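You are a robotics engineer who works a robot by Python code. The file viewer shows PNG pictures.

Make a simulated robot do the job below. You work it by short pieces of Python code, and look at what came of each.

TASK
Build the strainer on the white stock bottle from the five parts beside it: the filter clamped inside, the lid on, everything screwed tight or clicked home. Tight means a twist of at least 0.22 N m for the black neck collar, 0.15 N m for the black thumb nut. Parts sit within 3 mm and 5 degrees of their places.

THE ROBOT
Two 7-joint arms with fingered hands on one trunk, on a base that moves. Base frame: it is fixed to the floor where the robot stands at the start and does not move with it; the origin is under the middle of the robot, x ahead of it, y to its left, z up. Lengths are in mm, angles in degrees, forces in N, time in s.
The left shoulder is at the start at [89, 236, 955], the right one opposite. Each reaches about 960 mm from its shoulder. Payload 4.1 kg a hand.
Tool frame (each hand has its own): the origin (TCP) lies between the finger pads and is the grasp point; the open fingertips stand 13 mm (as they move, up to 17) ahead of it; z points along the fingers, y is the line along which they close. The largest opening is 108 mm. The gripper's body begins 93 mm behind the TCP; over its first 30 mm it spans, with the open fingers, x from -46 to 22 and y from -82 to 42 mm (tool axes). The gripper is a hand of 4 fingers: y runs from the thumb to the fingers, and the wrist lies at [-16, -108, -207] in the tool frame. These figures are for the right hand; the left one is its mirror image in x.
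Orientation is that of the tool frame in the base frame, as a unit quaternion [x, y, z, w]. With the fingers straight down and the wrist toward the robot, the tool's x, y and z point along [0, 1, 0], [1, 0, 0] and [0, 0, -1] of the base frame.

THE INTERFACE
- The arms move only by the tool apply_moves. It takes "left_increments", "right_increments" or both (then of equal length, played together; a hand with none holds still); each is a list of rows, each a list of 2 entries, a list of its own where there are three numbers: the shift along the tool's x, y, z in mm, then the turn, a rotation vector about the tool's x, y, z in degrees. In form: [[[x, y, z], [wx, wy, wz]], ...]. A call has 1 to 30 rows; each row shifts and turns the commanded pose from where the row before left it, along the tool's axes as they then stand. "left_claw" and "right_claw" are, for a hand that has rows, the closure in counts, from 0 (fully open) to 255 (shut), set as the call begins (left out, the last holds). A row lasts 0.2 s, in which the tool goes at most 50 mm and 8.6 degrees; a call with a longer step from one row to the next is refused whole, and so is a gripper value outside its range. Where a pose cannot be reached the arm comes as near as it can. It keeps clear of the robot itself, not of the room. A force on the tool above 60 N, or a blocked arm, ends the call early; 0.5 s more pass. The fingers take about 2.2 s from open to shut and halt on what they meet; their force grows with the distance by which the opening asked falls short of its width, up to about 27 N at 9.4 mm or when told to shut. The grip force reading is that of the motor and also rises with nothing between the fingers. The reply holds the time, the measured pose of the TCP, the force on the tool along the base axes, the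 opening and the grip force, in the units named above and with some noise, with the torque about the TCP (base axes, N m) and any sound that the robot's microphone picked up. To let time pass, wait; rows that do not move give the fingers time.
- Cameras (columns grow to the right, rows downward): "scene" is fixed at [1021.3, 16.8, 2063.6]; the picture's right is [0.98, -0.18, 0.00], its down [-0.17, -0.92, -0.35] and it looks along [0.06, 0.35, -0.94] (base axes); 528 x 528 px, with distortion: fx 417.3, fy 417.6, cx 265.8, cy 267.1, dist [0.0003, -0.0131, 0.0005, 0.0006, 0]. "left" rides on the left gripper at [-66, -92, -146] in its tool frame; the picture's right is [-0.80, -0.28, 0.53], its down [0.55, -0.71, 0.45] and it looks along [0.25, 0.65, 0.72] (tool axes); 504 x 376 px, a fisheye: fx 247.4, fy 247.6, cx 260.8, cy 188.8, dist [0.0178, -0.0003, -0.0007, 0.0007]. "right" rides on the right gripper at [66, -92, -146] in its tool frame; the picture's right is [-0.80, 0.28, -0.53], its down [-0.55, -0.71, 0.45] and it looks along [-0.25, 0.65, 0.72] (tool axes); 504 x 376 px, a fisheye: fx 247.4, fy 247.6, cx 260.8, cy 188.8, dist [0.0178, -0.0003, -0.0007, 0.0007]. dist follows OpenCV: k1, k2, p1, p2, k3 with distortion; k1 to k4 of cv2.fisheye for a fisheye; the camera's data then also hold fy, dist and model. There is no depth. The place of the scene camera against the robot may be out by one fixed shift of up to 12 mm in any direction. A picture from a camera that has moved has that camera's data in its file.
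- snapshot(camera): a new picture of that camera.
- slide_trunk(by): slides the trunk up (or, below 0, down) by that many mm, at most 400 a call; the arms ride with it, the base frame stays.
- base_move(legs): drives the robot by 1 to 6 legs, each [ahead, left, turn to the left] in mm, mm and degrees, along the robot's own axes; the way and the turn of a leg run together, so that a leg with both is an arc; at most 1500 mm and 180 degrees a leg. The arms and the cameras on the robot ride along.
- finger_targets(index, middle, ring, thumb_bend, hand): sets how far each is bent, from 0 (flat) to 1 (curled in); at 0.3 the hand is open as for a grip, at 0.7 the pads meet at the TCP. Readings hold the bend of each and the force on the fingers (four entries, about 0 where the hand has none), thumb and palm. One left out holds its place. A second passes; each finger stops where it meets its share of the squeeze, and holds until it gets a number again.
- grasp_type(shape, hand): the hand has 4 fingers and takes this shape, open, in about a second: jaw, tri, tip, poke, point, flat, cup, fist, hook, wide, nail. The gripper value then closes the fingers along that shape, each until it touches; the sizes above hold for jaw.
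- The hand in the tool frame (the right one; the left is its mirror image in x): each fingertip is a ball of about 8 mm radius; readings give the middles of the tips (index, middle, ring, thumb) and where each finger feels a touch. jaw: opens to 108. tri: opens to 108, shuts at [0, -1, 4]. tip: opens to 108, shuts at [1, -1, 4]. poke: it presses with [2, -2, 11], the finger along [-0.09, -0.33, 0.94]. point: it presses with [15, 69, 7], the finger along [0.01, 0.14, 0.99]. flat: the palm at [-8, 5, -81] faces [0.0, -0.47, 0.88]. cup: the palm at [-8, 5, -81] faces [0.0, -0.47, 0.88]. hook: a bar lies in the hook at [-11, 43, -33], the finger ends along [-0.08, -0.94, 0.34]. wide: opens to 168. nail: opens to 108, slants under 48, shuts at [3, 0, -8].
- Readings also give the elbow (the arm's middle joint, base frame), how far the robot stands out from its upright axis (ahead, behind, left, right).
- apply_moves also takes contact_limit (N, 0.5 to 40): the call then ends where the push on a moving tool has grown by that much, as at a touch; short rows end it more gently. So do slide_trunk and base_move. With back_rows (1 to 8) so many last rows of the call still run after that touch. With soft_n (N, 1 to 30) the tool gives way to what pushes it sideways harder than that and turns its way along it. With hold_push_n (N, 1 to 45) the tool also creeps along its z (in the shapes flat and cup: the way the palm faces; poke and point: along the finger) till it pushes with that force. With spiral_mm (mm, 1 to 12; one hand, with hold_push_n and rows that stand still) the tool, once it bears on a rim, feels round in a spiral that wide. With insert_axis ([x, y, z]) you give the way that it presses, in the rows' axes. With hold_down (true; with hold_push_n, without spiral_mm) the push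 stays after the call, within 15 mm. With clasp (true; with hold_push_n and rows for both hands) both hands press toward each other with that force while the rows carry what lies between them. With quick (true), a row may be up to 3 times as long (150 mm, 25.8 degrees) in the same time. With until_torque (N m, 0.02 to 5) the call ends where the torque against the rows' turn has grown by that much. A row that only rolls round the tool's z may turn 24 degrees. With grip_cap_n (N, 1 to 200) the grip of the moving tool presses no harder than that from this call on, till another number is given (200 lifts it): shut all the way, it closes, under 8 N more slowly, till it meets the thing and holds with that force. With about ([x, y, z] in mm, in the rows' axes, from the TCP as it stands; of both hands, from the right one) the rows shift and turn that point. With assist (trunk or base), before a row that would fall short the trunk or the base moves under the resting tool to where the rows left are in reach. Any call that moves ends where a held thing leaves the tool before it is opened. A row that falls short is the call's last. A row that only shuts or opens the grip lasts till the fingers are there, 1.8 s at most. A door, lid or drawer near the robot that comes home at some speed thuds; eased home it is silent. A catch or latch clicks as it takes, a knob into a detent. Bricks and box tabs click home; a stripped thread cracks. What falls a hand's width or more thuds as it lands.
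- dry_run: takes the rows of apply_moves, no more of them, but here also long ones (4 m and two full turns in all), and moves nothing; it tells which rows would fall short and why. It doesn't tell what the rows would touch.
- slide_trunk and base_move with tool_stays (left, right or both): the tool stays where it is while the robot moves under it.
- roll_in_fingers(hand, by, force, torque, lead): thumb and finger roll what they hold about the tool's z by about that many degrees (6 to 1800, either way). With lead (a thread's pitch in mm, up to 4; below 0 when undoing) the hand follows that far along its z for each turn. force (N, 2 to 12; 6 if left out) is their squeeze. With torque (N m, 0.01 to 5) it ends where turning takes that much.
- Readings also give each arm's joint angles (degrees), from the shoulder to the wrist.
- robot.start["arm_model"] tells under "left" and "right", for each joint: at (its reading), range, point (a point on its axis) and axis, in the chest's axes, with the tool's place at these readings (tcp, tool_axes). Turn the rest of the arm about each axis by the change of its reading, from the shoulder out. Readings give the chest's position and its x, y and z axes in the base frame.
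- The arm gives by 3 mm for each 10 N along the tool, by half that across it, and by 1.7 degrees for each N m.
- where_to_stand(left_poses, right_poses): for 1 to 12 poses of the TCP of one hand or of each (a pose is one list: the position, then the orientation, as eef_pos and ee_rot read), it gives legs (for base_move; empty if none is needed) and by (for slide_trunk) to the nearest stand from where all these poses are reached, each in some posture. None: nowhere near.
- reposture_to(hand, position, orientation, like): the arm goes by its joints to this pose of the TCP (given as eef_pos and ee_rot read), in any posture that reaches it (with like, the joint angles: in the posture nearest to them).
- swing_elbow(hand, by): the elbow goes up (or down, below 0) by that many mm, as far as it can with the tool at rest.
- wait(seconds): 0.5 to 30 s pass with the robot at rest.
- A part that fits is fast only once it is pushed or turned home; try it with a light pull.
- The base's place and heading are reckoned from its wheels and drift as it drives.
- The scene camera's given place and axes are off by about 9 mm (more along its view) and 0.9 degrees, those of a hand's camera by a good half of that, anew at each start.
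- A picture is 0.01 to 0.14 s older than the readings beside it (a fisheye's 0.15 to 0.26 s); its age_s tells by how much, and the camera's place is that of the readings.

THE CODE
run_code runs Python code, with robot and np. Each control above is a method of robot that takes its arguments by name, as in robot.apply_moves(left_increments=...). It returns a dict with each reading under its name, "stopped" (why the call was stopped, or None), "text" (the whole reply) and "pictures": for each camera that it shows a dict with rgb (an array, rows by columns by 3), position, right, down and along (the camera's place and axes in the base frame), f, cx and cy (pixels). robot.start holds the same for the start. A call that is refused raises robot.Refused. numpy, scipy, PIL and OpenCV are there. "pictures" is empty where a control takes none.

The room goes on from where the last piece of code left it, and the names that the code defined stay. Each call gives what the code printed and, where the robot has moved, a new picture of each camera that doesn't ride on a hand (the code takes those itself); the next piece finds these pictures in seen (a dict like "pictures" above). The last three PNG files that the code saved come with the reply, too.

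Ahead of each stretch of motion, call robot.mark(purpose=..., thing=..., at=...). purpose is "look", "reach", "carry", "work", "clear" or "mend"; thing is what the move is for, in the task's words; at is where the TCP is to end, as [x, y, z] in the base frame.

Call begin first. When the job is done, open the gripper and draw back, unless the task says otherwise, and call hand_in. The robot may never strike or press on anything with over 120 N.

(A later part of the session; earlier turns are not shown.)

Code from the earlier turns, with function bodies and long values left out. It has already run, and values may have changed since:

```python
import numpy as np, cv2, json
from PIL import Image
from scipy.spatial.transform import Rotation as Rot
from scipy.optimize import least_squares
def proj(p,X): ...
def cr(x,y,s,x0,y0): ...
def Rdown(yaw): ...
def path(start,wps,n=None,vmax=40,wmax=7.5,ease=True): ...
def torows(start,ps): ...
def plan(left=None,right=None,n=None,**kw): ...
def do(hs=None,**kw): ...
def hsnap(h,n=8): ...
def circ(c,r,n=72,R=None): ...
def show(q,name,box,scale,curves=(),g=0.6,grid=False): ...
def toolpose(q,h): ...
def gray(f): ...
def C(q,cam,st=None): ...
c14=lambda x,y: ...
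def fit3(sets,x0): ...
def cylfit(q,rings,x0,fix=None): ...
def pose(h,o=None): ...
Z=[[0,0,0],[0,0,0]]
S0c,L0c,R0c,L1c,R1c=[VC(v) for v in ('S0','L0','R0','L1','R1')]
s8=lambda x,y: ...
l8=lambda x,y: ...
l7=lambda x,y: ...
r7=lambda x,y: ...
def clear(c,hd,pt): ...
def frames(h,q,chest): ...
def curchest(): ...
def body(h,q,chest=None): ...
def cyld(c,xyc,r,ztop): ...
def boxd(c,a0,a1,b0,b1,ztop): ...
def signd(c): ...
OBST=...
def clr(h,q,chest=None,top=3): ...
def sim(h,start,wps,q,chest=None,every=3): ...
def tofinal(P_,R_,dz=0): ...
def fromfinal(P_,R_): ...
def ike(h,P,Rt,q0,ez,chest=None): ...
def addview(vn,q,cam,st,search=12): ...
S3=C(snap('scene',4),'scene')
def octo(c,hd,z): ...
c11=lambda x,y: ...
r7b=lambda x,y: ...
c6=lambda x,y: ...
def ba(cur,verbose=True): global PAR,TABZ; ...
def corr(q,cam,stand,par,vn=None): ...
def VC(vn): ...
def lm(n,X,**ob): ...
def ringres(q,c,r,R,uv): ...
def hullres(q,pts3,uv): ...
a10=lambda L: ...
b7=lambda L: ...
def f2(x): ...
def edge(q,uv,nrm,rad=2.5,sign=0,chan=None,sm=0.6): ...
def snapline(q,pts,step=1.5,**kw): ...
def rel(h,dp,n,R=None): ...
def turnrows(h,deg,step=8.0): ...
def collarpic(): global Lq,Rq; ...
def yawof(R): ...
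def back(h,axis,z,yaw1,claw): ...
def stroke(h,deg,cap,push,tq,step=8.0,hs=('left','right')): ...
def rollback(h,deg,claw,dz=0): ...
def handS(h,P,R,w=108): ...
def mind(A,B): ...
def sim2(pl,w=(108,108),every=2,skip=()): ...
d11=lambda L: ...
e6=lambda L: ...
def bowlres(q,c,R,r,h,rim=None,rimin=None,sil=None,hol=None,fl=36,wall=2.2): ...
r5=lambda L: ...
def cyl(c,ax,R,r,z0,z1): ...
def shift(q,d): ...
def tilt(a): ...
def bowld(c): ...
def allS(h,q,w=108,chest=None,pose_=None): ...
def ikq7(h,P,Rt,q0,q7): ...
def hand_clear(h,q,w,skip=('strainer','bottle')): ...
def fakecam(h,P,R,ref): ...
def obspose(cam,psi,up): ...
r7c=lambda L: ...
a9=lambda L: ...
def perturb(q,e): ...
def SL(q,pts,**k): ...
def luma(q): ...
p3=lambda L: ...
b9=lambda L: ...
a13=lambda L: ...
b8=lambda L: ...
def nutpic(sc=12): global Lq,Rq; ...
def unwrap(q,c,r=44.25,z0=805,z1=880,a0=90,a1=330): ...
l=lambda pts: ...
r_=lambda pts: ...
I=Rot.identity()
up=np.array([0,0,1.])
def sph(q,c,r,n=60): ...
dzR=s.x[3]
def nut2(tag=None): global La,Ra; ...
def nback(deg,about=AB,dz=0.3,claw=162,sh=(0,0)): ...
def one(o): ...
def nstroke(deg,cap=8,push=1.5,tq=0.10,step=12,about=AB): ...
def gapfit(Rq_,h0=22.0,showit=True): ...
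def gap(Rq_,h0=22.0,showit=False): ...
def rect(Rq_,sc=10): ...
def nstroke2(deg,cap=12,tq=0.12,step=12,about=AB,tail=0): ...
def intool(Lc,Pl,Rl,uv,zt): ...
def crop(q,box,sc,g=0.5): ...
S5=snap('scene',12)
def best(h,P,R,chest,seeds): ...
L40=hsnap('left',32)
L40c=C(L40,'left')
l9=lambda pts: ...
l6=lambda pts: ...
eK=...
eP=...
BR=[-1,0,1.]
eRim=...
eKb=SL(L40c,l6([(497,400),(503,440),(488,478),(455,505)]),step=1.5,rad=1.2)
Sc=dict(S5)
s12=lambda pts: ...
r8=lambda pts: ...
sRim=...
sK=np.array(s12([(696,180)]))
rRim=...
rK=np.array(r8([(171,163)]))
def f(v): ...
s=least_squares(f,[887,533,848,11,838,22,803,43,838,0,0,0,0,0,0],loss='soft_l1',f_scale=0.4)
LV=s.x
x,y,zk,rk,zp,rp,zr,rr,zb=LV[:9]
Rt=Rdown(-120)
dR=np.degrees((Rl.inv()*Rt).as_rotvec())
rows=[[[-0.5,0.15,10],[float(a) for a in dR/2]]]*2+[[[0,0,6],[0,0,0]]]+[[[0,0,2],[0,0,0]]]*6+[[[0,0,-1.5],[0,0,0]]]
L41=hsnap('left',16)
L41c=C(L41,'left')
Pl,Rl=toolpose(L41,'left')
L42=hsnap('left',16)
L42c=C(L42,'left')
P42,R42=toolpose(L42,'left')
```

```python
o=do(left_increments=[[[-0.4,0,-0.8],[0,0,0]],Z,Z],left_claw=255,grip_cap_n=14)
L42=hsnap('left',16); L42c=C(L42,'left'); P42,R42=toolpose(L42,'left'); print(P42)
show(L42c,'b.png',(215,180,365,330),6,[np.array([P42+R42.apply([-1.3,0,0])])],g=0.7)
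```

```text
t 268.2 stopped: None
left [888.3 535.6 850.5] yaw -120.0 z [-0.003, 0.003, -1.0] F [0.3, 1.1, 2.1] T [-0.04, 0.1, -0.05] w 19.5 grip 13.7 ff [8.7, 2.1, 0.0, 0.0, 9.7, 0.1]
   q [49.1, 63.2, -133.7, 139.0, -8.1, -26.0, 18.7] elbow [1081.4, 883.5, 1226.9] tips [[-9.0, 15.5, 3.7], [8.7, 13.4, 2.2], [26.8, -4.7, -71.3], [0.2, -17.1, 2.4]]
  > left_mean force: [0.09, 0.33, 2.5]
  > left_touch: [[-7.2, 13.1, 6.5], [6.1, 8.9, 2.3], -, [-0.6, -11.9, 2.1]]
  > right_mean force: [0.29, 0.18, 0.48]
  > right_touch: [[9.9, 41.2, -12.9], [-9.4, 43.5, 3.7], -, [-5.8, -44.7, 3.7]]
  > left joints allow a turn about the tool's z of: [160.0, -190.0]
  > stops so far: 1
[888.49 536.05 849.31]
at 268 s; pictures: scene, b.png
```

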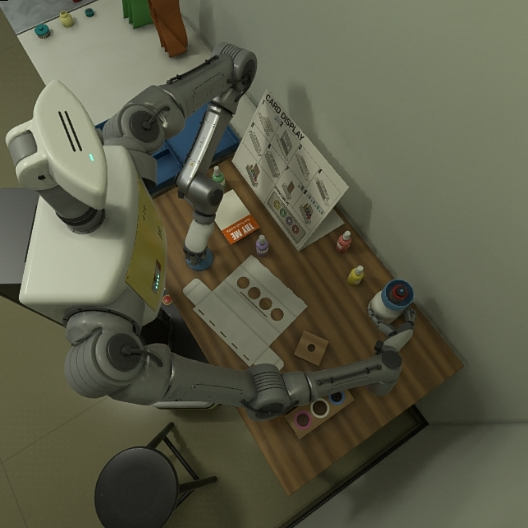

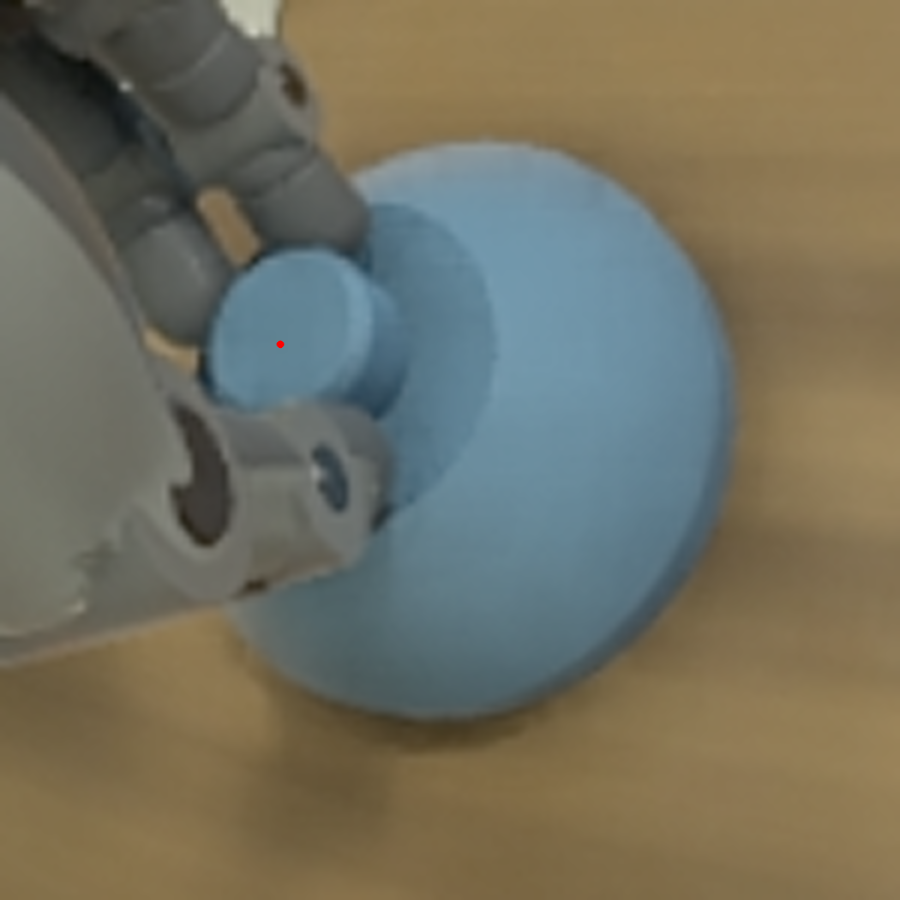

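```python
Pl,Rl=pose('left')
wl=[(Pl+[2,-2,20],Rdown(-120)),(np.array([950,482,893.]),Rdown(-113)),(np.array([1065,398,948.]),Rdown(-94)),(np.array([1245,328,1065.]),Rdown(-66)),(np.array([1370,278,1100.]),Rdown(-56)),(np.array([1422.5,257.3,1078.]),Rdown(-55))]
PL3=plan(left=wl,vmax=36)
n=len(PL3['left_increments']); print(n)
ps=path((Pl,Rl),wl,n=n)
for P,R in ps[::2]+ps[-1:]:
    rim=[P+R.apply([44*np.cos(t),44*np.sin(t),48]) for t in np.linspace(0,6.28,16)]
    print(np.round(P),sorted({k:round(min(f(c) for c in rim)) for k,f in OBST.items() if k not in('lid','filter')}.items(),key=lambda kv:kv[1])[:2])
sim2(PL3,w=(20,92),every=4,skip=('lid','filter'))
d=robot.dry_run(**PL3)['text']; print(d[:200])
```

```text
21
[890. 535. 867.] [('table', 19), ('purple', 145)]
[935. 494. 888.] [('table', 40), ('purple', 103)]
[987. 452. 910.] [('table', 62), ('purple', 69)]
[1039.  414.  934.] [('purple', 63), ('table', 86)]
[1091.  385.  964.] [('purple', 78), ('table', 116)]
[1144.  364. 1003.] [('purple', 113), ('bowl', 154)]
[1199.  345. 1041.] [('yellow', 129), ('strainer', 160)]
[1256.  324. 1069.] [('strainer', 104), ('yellow', 120)]
[1317.  299. 1091.] [('strainer', 63), ('bottle', 117)]
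[1378.  275. 1099.] [('strainer', 40), ('bottle', 111)]
[1423.  257. 1078.] [('strainer', 40), ('wall', 85)]
[1423.  257. 1078.] [('strainer', 40), ('wall', 85)]
0 LR 356 | l [890 535 867] q[  52   64 -135  142   -7  -26   18] elbz 1242 [('table', 53), ('wall', 135)]
4 LR 257 | l [987 452 910] q[  62   59 -123  142    7  -30   32] elbz 1267 [('purple', 83), ('table', 96)]
8 LR 200 | l [1091  385  964] q[  71   56 -112  138   20  -33   47] elbz 1307 [('wall', 100), ('purple', 105)]
12 LR 189 | l [1199  345 1041] q[  84   56 -105  132   37  -35   57] elbz 1376 [('wall', 101), ('yellow', 160)]
16 LR 140 | l [1317  299 1091] q[  93   49 -103  115   56  -34   56] elbz 1423 [('strainer', 99), ('wall', 102)]
20 LR 131 | l [1422  257 1078] q[  95   37 -104   91   74  -29   42] elbz 1410 [('strainer', 53), ('wall', 76)]
every row is in reach
left fingertips at the last pose, as now bent (base frame): [[1421.0, 239.0, 1076.0], [1435.0, 250.0, 1078.0], [1438.0, 275.0, 1151.0], [1410.0, 270.0, 1077.0]]
at 268 s; pictures: scene
```

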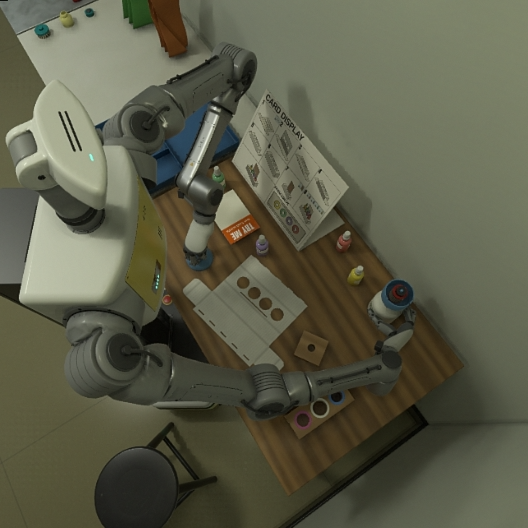

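```python
robot.mark(purpose='carry',thing='lid',at=[1422.5,257.3,1078])
o=do(left_increments=rel('left',[0.5,-0.5,8],1)+rel('left',[2,-2,13],1))
L43=hsnap('left',16); L43c=C(L43,'left'); P43,R43=toolpose(L43,'left'); print(P43)
Image.fromarray(np.hstack([crop(q,(235,195,350,310),6,0.7) for q in (L42,L43)])).save('b.png')
```

```text
t 269.1 stopped: None
left [888.5 533.4 869.1] yaw -120.0 z [0.001, 0.004, -1.0] F [-0.1, -0.1, -0.1] T [-0.01, -0.01, -0.04] w 17.1 grip 9.8 ff [5.6, 2.1, 0.0, 0.1, 8.0, 0.0]
   q [51.5, 64.2, -135.0, 142.5, -7.3, -27.7, 18.4] elbow [1084.4, 883.0, 1239.6] tips [[-10.6, 14.8, 4.3], [8.5, 14.1, 3.2], [26.8, -4.7, -71.3], [0.2, -17.1, 2.4]]
  > left_touch: [[-7.7, 11.4, 3.3], [5.5, 9.8, 1.3], -, [-0.6, -11.3, 3.8]]
  > right_touch: [[9.1, 40.8, -13.2], [-8.4, 42.6, 4.6], -, [-6.1, -44.5, 3.3]]
  > left joints allow a turn about the tool's z of: [50.0, -180.0]
  > stops so far: 1
[889.05 533.22 869.46]
at 269 s; pictures: scene, b.png
```

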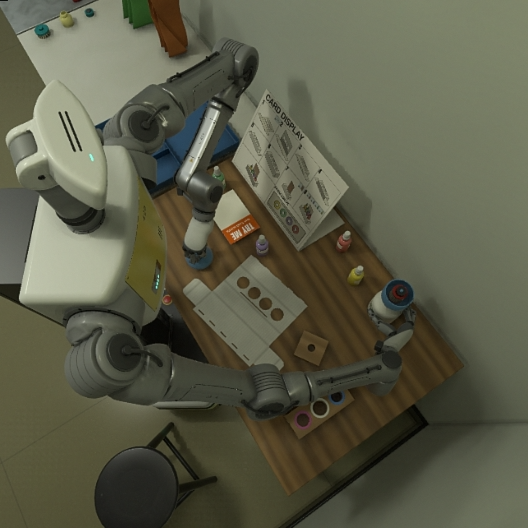

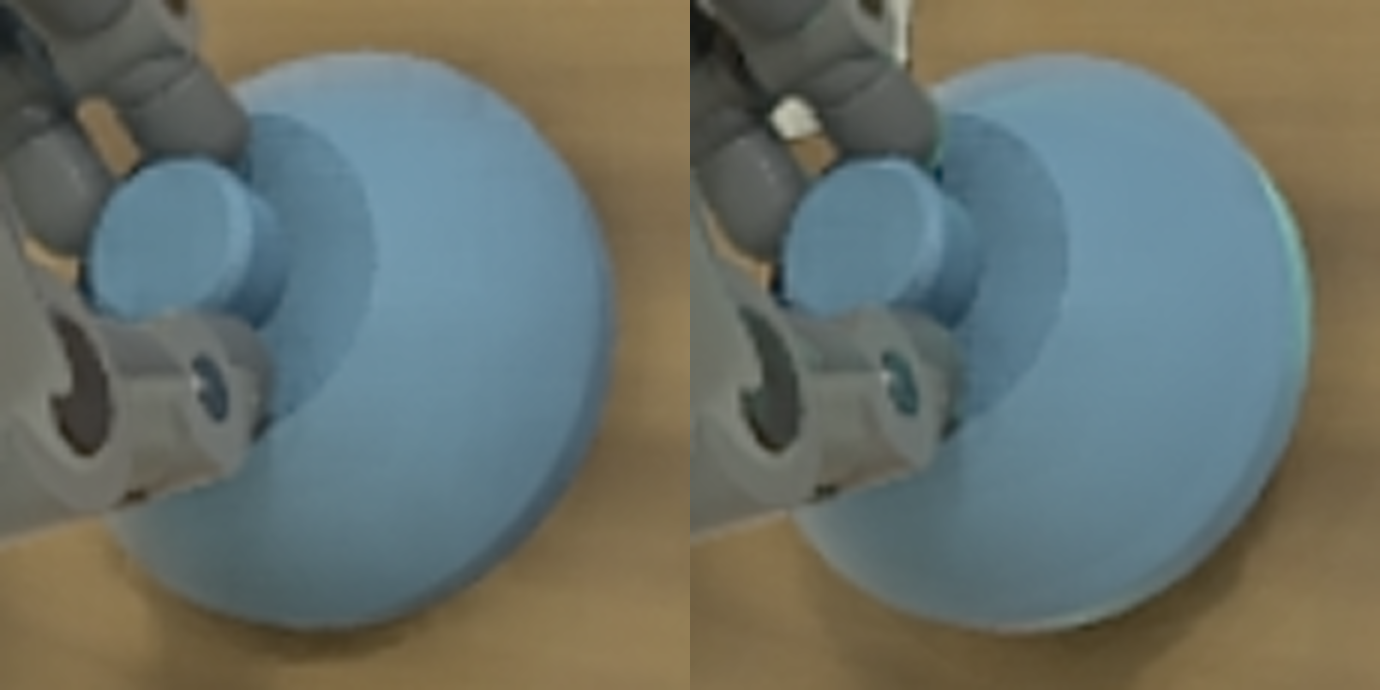

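```python
PL3=plan(left=wl[1:],vmax=36)
d=robot.dry_run(**PL3)['text']; print(d[:60])
if d.startswith('every row'):
    o=do(hs=['left','right'],**PL3)
    L44=hsnap('left',24); L44c=C(L44,'left'); R44=hsnap('right',24); P44,Rt44=toolpose(L44,'left'); print(P44)
    Image.fromarray(crop(L44,(225,180,385,340),6,0.7)).save('a.png'); Image.fromarray(crop(R44,(0,0,260,220),4,0.6)).save('b.png')
```

```text
every row is in reach
left fingertips at the last pose, as n
t 274.5 stopped: None
left [1423.1  254.7 1081. ] yaw -54.8 z [0.003, 0.003, -1.0] F [-0.1, 0.6, 0.4] T [-0.02, 0.02, 0.02] w 17.4 grip 9.7 ff [6.3, 1.9, 0.0, 0.1, 8.0, 0.0]
   q [95.7, 37.6, -104.4, 92.0, 72.6, -29.5, 43.8] elbow [1213.9, 632.8, 1418.1] tips [[-10.0, 14.9, 4.9], [10.0, 14.5, 2.4], [26.8, -4.7, -71.3], [-0.8, -18.3, 2.7]]
right [1423.4  255.1  853.2] yaw 3.3 z [-0.055, 0.908, -0.414] F [1.4, -0.2, 0.7] T [0.02, 0.11, -0.01] w 91.7 grip 14.0 ff [6.5, 5.9, 0.1, 0.1, 11.8, 0.0]
   q [40.0, 11.7, -16.8, 46.3, 94.7, -48.9, -9.2] elbow [1008.3, 63.0, 1067.0] tips [[8.9, 54.8, 6.2], [-8.2, 47.6, 4.7], [-27.4, 47.9, 0.3], [-6.4, -51.0, 2.8]]
  > left_touch: [[-7.0, 10.3, 4.5], [6.1, 8.9, 1.9], -, [-0.7, -11.7, 1.7]]
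  > right_touch: [[9.4, 40.5, -13.6], [-9.0, 42.3, 4.3], -, [-6.4, -45.2, 3.7]]
  > left joints allow a turn about the tool's z of: [0.0, -140.0]
  > stops so far: 1
[1423.49  255.28 1081.66]
at 275 s; pictures: scene, a.png, b.png
```

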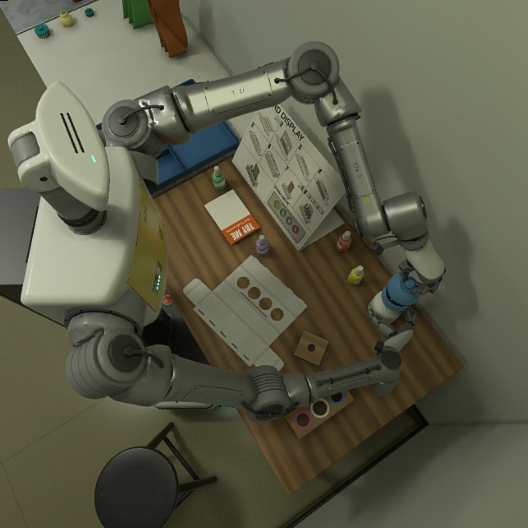

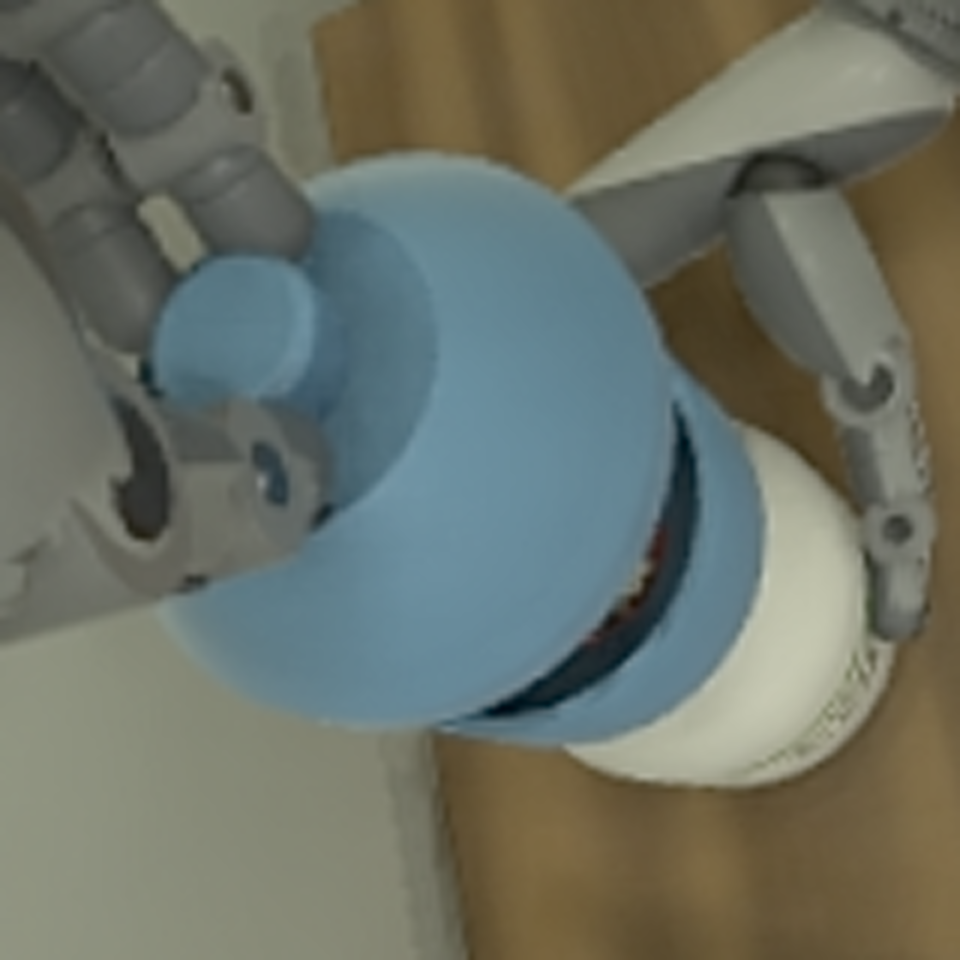

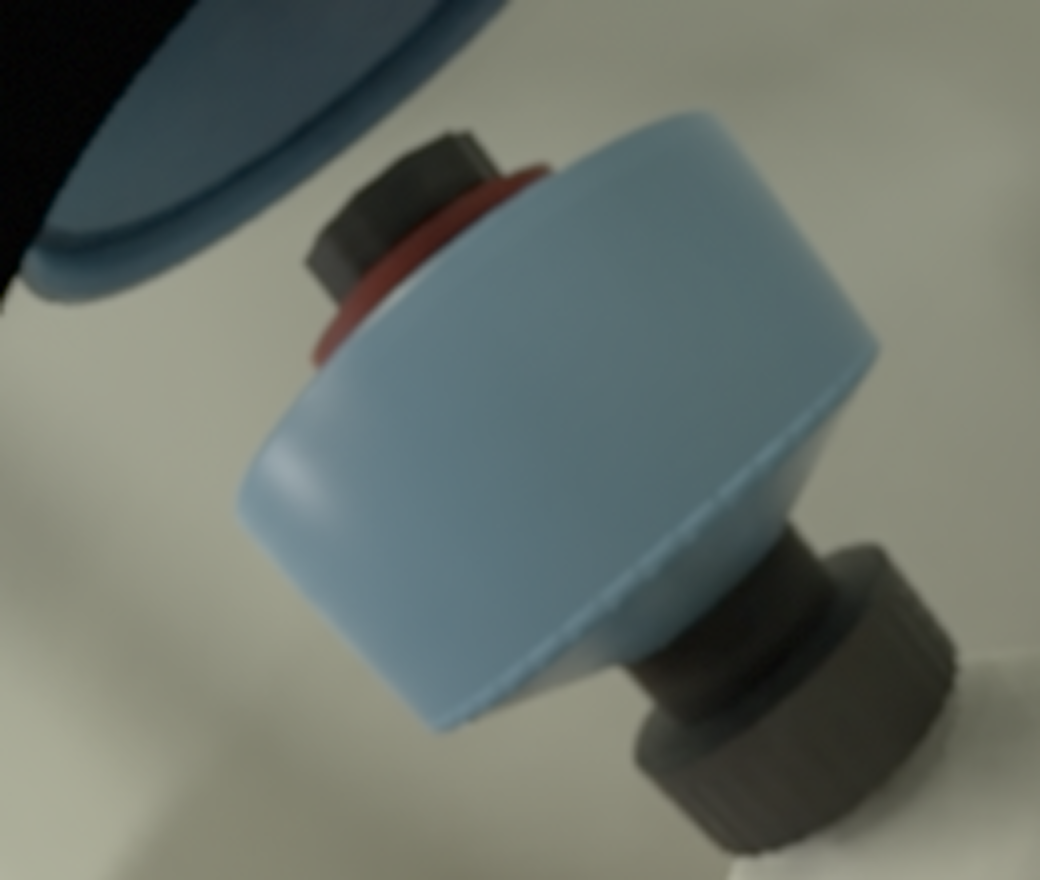

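```python
R44c=perturb(C(R44,'right'),np.r_[0,0,dzR,0,0,0])
a6=lambda pts:[cr(x,y,6,225,180) for x,y in pts]; b4=lambda pts:[cr(x,y,4,0,0) for x,y in pts]
E={}
E['Llid']=np.vstack([SL(L44c,a6([(572,200),(625,265),(660,335)]),step=2.5,rad=1.5),SL(L44c,a6([(676,410),(668,490),(640,570),(585,640),(520,688),(485,706)]),step=2.5,rad=1.5),SL(L44c,a6([(430,722),(370,728),(300,718)]),step=2.5,rad=1.5)])
E['Lpl']=SL(L44c,a6([(320,208),(375,228),(420,280),(438,345),(425,420),(385,480),(345,510)]),step=2,rad=1.5)
E['Lin']=SL(L44c,a6([(690,440),(699,490),(690,560),(655,630),(600,682),(540,710),(500,716)]),step=2,rad=1.5)
E['Lout']=np.vstack([SL(L44c,a6([(680,362),(725,415)]),step=2,rad=1.5),SL(L44c,a6([(750,455),(765,520),(750,610),(700,690),(630,735),(580,744)]),step=2.5,rad=1.5),SL(L44c,a6([(550,744),(460,730)]),step=2.5,rad=1.5)])
E['Rlid']=SL(R44c,b4([(30,290),(70,303),(130,285),(220,235),(320,163),(420,80),(495,15)]),step=2.5,rad=2)
E['Rbowl']=np.vstack([SL(R44c,b4([(728,138),(868,330)]),step=3,rad=2),SL(R44c,b4([(250,525),(425,717)]),step=3,rad=2),SL(R44c,b4([(570,160),(630,128),(690,112)]),step=2.5,rad=2),SL(R44c,b4([(243,480),(270,430),(310,378)]),step=2.5,rad=2),SL(R44c,b4([(345,340),(400,283),(470,225),(535,180)]),step=2.5,rad=2)])
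def tiltR(a,b): return Rot.from_rotvec(np.radians([a,b,0]))
def lidfit(Lc,Rc,E,x0,rl=None,pri=(0.3,0.3)):
    def parts(v):
        cb,cl=v[:3],v[3:6]; Rb_,Rl_=tiltR(*v[6:8]),tiltR(*v[8:10]); Rp=perturb(Rc,np.r_[v[10:13],0,0,0]); ab_,al=Rb_.apply(up),Rl_.apply(up); r=v[13]
        o={}
        if 'Llid' in E: o['Llid']=ringres(Lc,cl,r,Rl_,E['Llid'])
        if 'Lpl' in E: o['Lpl']=ringres(Lc,cl+al*v[14],v[15],Rl_,E['Lpl'])
        if 'Lin' in E: o['Lin']=ringres(Lc,cb,36.6,Rb_,E['Lin'])
        if 'Lout' in E: o['Lout']=hullres(Lc,cyl(cb,ab_,Rb_,39.25,-37.7,0),E['Lout'])
        if 'Rlid' in E: o['Rlid']=hullres(Rp,cyl(cl,al,Rl_,r,0,5),E['Rlid'])
        if 'Rbowl' in E: o['Rbowl']=hullres(Rp,cyl(cb,ab_,Rb_,39.25,-37.7,0),E['Rbowl'])
        return o,Rp
    f=lambda v:np.r_[np.concatenate(list(parts(v)[0].values())),v[6:8]*pri[0],v[8:10]*pri[1],v[10:13]*0.1,(v[13]-43.7)*0.5,(v[14]-33)*0.3,(v[15]-22.6)*0.5]
    s=least_squares(f,x0,loss='soft_l1',f_scale=0.4); v=s.x; o,Rp=parts(v)
    cov=np.linalg.inv(s.jac.T@s.jac)*0.3**2; J=np.zeros((3,16)); J[:,3:6]=np.eye(3); J[:,:3]=-np.eye(3)
    print('bowl',np.round(v[:3],1),'tilt',np.round(v[6:8],1),'| lid-bowl',np.round(v[3:6]-v[:3],2),'+-',np.round(np.sqrt(np.diag(J@cov@J.T)),2),'lid tilt',np.round(v[8:10],1),'+-',np.round(np.sqrt(np.diag(cov))[8:10],1),'| camR',np.round(v[10:13],1),'r,hp,rp',np.round(v[13:],1),{k:round(float(np.sqrt(np.mean(a**2))),2) for k,a in o.items()})
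    return v,Rp
def lidshow(Lc,Rp,v,boxL=(225,180,385,340),boxR=(0,0,260,220)):
    Rb_,Rl_=tiltR(*v[6:8]),tiltR(*v[8:10]); cs=[circ(v[3:6],v[13],R=Rl_),circ(v[:3],39.25,R=Rb_),circ(v[:3]-37.7*Rb_.apply(up),39.25,R=Rb_),circ(v[3:6]+v[14]*Rl_.apply(up),v[15],R=Rl_)]
    show(Lc,'a.png',boxL,6,cs,g=0.7); show(Rp,'b.png',boxR,4,cs[:3],g=0.6)
V44,Rp=lidfit(L44c,R44c,E,np.r_[1423,257,992,1423,255,1033,0,0,0,0,0,0,0,43.7,33,22.6]); lidshow(L44c,Rp,V44); print('lid in tool',Rt44.inv().apply(V44[3:6]-P44))
```

```text
bowl [1422.4  257.2  991.6] tilt [-0.7  0.7] | lid-bowl [-0.76 -2.05 42.01] +- [0.32 0.16 0.18] lid tilt [ 1.7 -0.6] +- [0.2 0.2] | camR [ 0.1  0.2 -0.4] r,hp,rp [43.1 36.5 22.7] {'Llid': 0.61, 'Lpl': 0.15, 'Lin': 0.22, 'Lout': 0.43, 'Rlid': 0.12, 'Rbowl': 0.35}
lid in tool [-1.76 -1.02 48.01]
at 275 s; pictures: a.png, b.png
```

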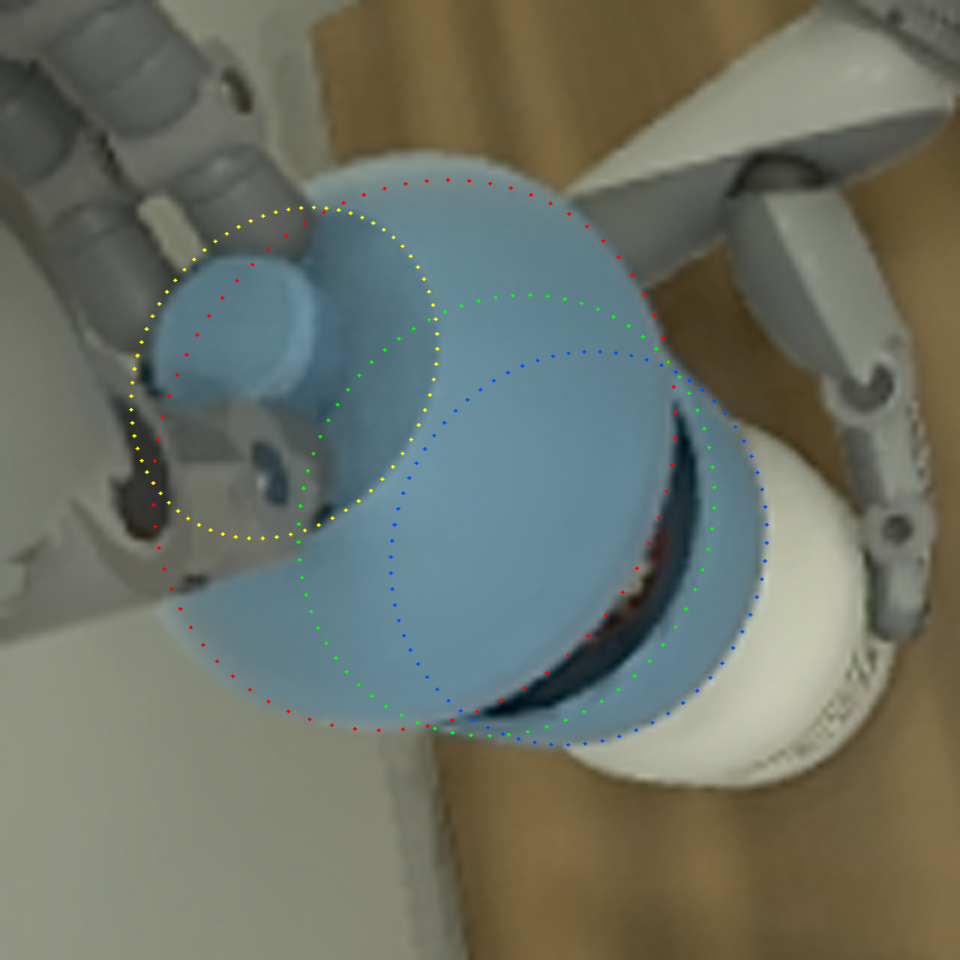

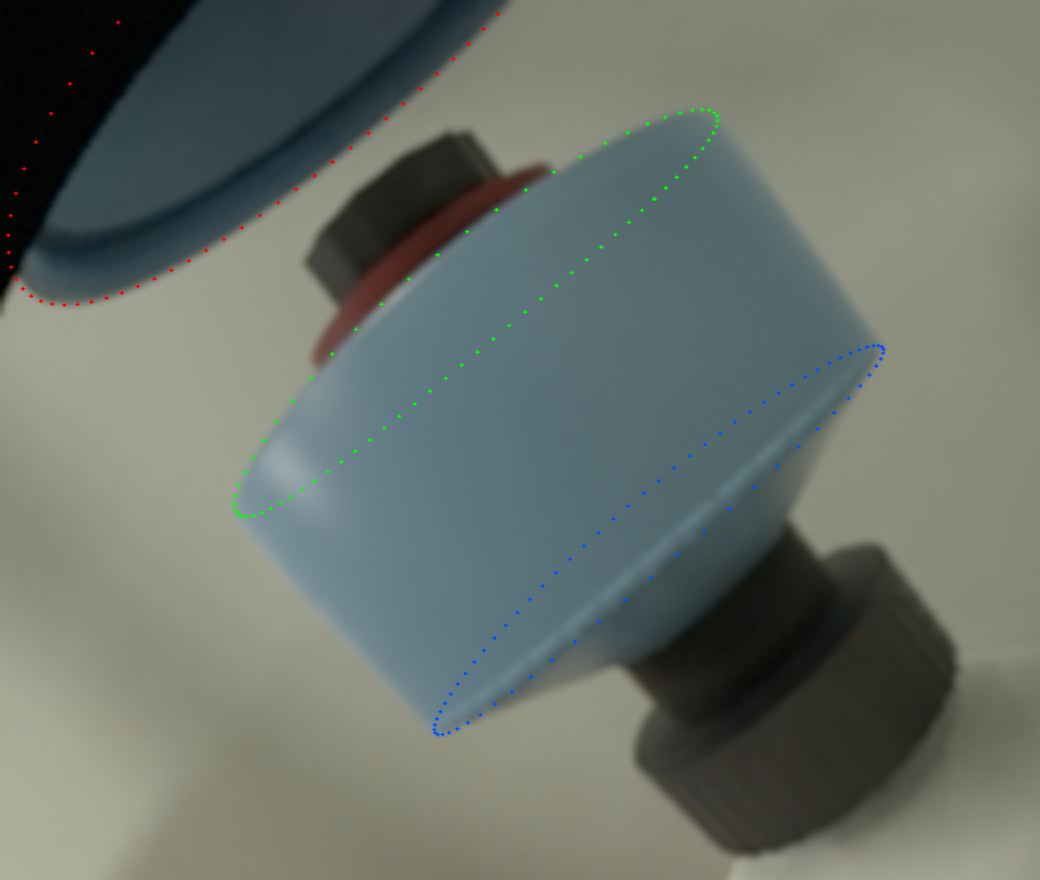

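```python
robot.mark(purpose='carry',thing='lid',at=[1424,257.3,1050])
o=do(left_increments=rel('left',[0.5,1.3,-12],1)+rel('left',[0.3,0.7,-12],1)+rel('left',[0,0,-7.5],1),hs=['left','right'])
L45=hsnap('left',24); L45c=C(L45,'left'); R45=hsnap('right',24); P45,Rt45=toolpose(L45,'left'); print(P45)
R45c=perturb(C(R45,'right'),np.r_[0,0,dzR,0,0,0])
Image.fromarray(crop(L45,(225,180,385,340),6,0.7)).save('a.png'); Image.fromarray(crop(R45,(0,0,260,220),4,0.6)).save('b.png')
```

```text
t 275.6 stopped: None
left [1420.9  257.5 1050.2] yaw -54.8 z [0.003, 0.003, -1.0] F [0.2, -0.1, -0.7] T [-0.01, -0.03, -0.02] w 17.0 grip 9.8 ff [6.3, 1.9, 0.1, 0.0, 7.6, 0.0]
   q [92.1, 36.7, -104.4, 91.0, 67.9, -28.7, 45.8] elbow [1218.3, 637.5, 1389.4] tips [[-10.0, 14.9, 4.9], [10.0, 14.5, 2.4], [26.8, -4.7, -71.3], [-0.8, -18.3, 2.7]]
right [1423.3  255.1  853.2] yaw 3.3 z [-0.055, 0.908, -0.414] F [0.7, -0.3, 0.6] T [0.01, 0.09, 0.01] w 91.7 grip 13.7 ff [6.5, 5.9, 0.2, 0.1, 11.9, 0.1]
   q [40.0, 11.7, -16.8, 46.3, 94.7, -48.9, -9.2] elbow [1008.3, 63.0, 1067.0] tips [[8.9, 54.8, 6.2], [-8.2, 47.6, 4.7], [-27.4, 47.9, 0.3], [-6.4, -51.0, 2.8]]
  > left_touch: [[-7.4, 10.1, 3.8], [6.4, 8.4, 2.3], -, [-0.9, -11.8, 1.7]]
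  > right_touch: [[10.1, 40.9, -13.3], [-8.8, 42.9, 3.4], -, [-6.2, -44.9, 3.3]]
  > left joints allow a turn about the tool's z of: [0.0, -140.0]
  > stops so far: 1
[1422.82  256.76 1049.77]
at 276 s; pictures: scene, a.png, b.png
```

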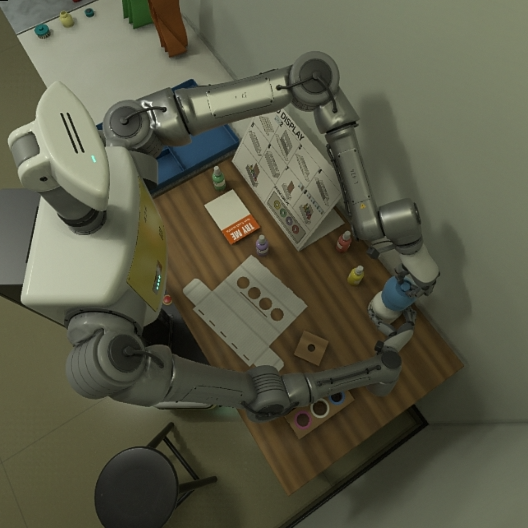

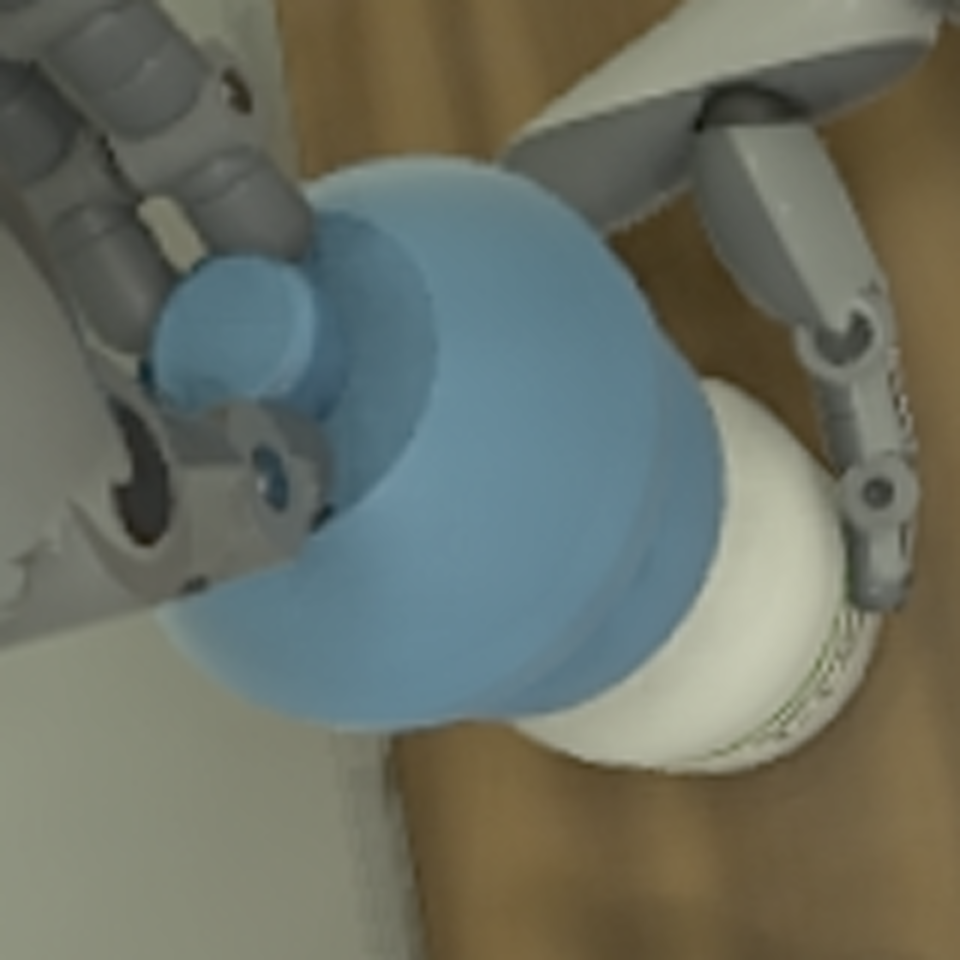

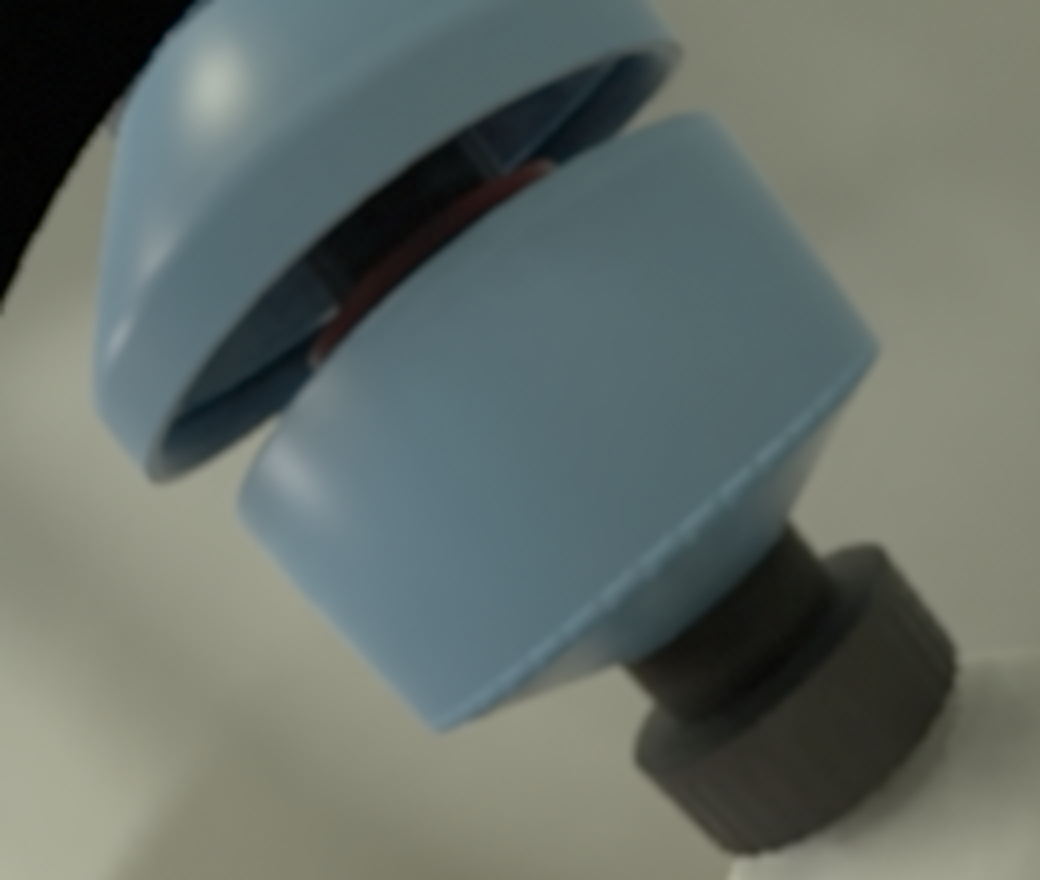

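```python
E={}
E['Llid']=np.vstack([SL(L45c,a6([(560,196),(600,232)]),step=2,rad=1.5),SL(L45c,a6([(615,250),(660,330)]),step=2,rad=1.5),SL(L45c,a6([(460,718),(385,731)]),step=2,rad=1.5)])
E['Lpl']=SL(L45c,a6([(320,208),(375,228),(420,280),(438,345),(425,420),(385,480),(345,510)]),step=2,rad=1.5)
E['Lout']=SL(L45c,a6([(675,355),(700,385),(722,450),(722,520),(695,600),(640,670),(570,708),(520,718)]),step=2.5,rad=1.5)
E['Rlid']=np.vstack([SL(R45c,b4([(105,425),(140,470)]),step=1.5,rad=2),SL(R45c,b4([(170,483),(215,460),(262,425)]),step=2,rad=2),SL(R45c,b4([(630,125),(660,92),(680,60)]),step=2,rad=2),SL(R45c,b4([(674,35),(655,5)]),step=1.5,rad=2)])
E['Rbowl']=np.vstack([SL(R45c,b4([(728,138),(868,330)]),step=3,rad=2),SL(R45c,b4([(250,525),(425,717)]),step=3,rad=2),SL(R45c,b4([(640,126),(690,112)]),step=2.5,rad=2),SL(R45c,b4([(243,480),(265,437)]),step=2.5,rad=2),SL(R45c,b4([(285,410),(310,378)]),step=2.5,rad=2),SL(R45c,b4([(345,340),(400,283),(470,225),(535,180),(600,143)]),step=2.5,rad=2)])
Rin=SL(R45c,b4([(163,440),(185,388),(240,318),(320,238),(410,168),(500,110),(580,70),(640,53)]),step=2.5,rad=2)
def lidfit2(Lc,Rc,E,Rin,x0):
    def parts(v):
        cb,cl=v[:3],v[3:6]; Rb_,Rl_=tiltR(*v[6:8]),tiltR(*v[8:10]); Rp=perturb(Rc,np.r_[v[10:13],0,0,0]); ab_,al=Rb_.apply(up),Rl_.apply(up); r=v[13]
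        o={'Llid':hullres(Lc,cyl(cl,al,Rl_,r,0,11),E['Llid']),'Lpl':ringres(Lc,cl+al*v[14],v[15],Rl_,E['Lpl']),'Lout':hullres(Lc,cyl(cb,ab_,Rb_,39.25,-37.7,0),E['Lout']),
           'Rlid':hullres(Rp,cyl(cl,al,Rl_,r,0,11),E['Rlid']),'Rbowl':hullres(Rp,cyl(cb,ab_,Rb_,39.25,-37.7,0),E['Rbowl']),'Rin':ringres(Rp,cl,v[16],Rl_,Rin)}
        return o,Rp
    f=lambda v:np.r_[np.concatenate(list(parts(v)[0].values())),v[6:8]*0.3,v[8:10]*0.3,v[10:13]*0.1,(v[13]-43.1)*0.5,(v[14]-36.5)*0.3,(v[15]-22.7)*0.5,(v[16]-40.3)*0.5]
    s=least_squares(f,x0,loss='soft_l1',f_scale=0.4); v=s.x; o,Rp=parts(v)
    cov=np.linalg.inv(s.jac.T@s.jac)*0.3**2; J=np.zeros((3,17)); J[:,3:6]=np.eye(3); J[:,:3]=-np.eye(3)
    print('bowl',np.round(v[:3],1),'tilt',np.round(v[6:8],1),'| lid-bowl',np.round(v[3:6]-v[:3],2),'+-',np.round(np.sqrt(np.diag(J@cov@J.T)),2),'lid tilt',np.round(v[8:10],1),'+-',np.round(np.sqrt(np.diag(cov))[8:10],1),'| camR',np.round(v[10:13],1),'r,hp,rp,ri',np.round(v[13:],1),{k:round(float(np.sqrt(np.mean(a**2))),2) for k,a in o.items()})
    return v,Rp
x0=np.r_[V44,40.3]; x0[3:6]=V44[:3]+[0,0,10]
V45,Rp=lidfit2(L45c,R45c,E,Rin,x0); lidshow(L45c,Rp,V45); print('lid in tool',Rt45.inv().apply(V45[3:6]-P45))
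```

```text
bowl [1421.7  256.3  991.7] tilt [-1.2  0.5] | lid-bowl [-1.72  1.16 11.57] +- [0.12 0.16 0.14] lid tilt [ 2.6 -0.8] +- [0.1 0.1] | camR [-0.4 -1.2 -0.2] r,hp,rp,ri [42.7 36.  22.3 40.6] {'Llid': 0.18, 'Lpl': 0.17, 'Lout': 0.21, 'Rlid': 0.61, 'Rbowl': 0.31, 'Rin': 0.15}
lid in tool [-1.97 -2.15 46.48]
at 276 s; pictures: a.png, b.png
```

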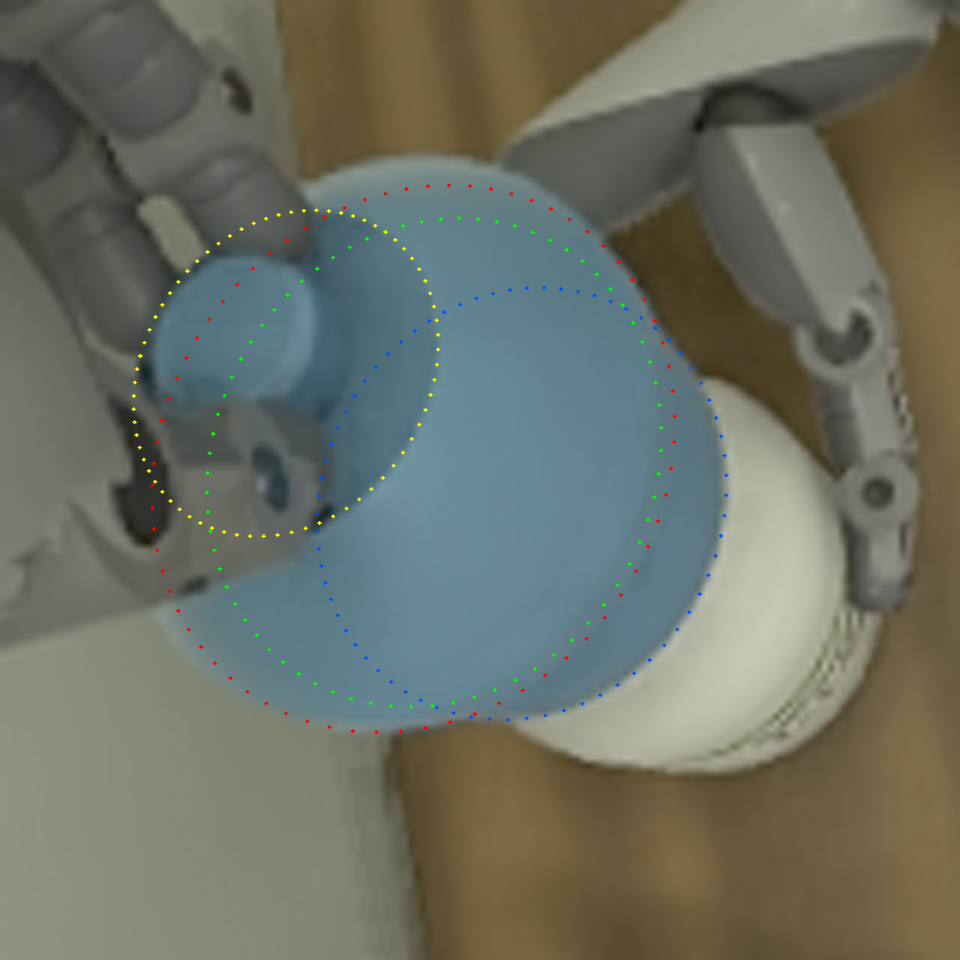

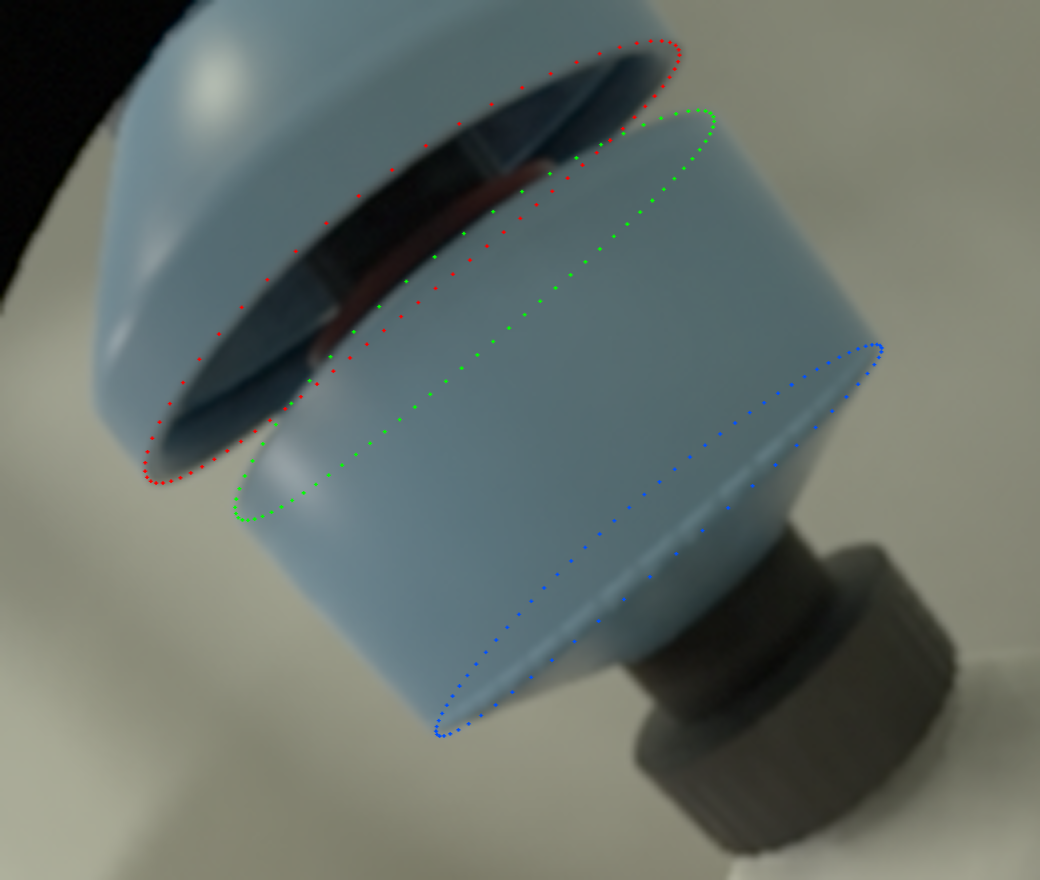

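```python
def lidmove(dp,rot,Vc,Pc,Rc_,n=2,**kw):
    Rw=tiltR(*rot); cl=Vc[3:6]; P1=cl+np.array(dp)+Rw.apply(Pc-cl); R1_=Rw*Rc_
    rows=torows((Pc,Rc_),path((Pc,Rc_),[(P1,R1_)],n=n,ease=False)); return rows,P1
rows,P1=lidmove([1.7,-1.1,-6.0],(-3.2,1.1),V45,P45,Rt45); print(rows,P1)
robot.mark(purpose='carry',thing='lid',at=P1.tolist())
o=do(left_increments=rows,hs=['left'])
L46=hsnap('left',24); L46c=C(L46,'left'); R46=hsnap('right',24); P46,Rt46=toolpose(L46,'left'); print(P46)
R46c=perturb(C(R46,'right'),np.r_[0,0,dzR,0,0,0])
Image.fromarray(crop(L46,(225,180,385,340),6,0.7)).save('a.png'); Image.fromarray(crop(R46,(0,0,260,220),4,0.6)).save('b.png')
```

```text
[[[1.4851500856414044, 0.13372815128279542, 3.0504566727354954], [-0.9941140154638519, -1.3690275190952945, -0.0009880375092043803]], [[1.5576291650378173, 0.08112264153902071, 3.0159659163884487], [-0.9941140154638524, -1.369027519095294, -0.0009880375092171012]]] [1425.41  258.26 1043.67]
t 276.7 stopped: None
left [1425.9  259.5 1041.6] yaw -55.0 z [-0.012, -0.056, -0.998] F [-0.1, 0.1, -0.2] T [0.01, 0.0, -0.01] w 16.3 grip 9.9 ff [6.4, 1.8, 0.0, 0.1, 7.6, 0.1]
   q [89.9, 37.7, -103.4, 90.3, 67.4, -25.6, 45.2] elbow [1220.2, 646.5, 1379.0] tips [[-10.0, 14.9, 4.9], [10.0, 14.5, 2.4], [26.8, -4.7, -71.3], [-0.8, -18.3, 2.7]]
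  > left_touch: [[-6.8, 11.0, 4.3], [6.7, 8.4, 3.7], -, [-1.4, -11.4, 3.0]]
  > right_touch: [[9.9, 40.9, -13.0], [-8.5, 43.2, 3.2], -, [-6.4, -44.4, 4.1]]
  > left joints allow a turn about the tool's z of: [0.0, -140.0]
  > stops so far: 1
[1427.13  260.26 1042.75]
at 277 s; pictures: scene, a.png, b.png
```

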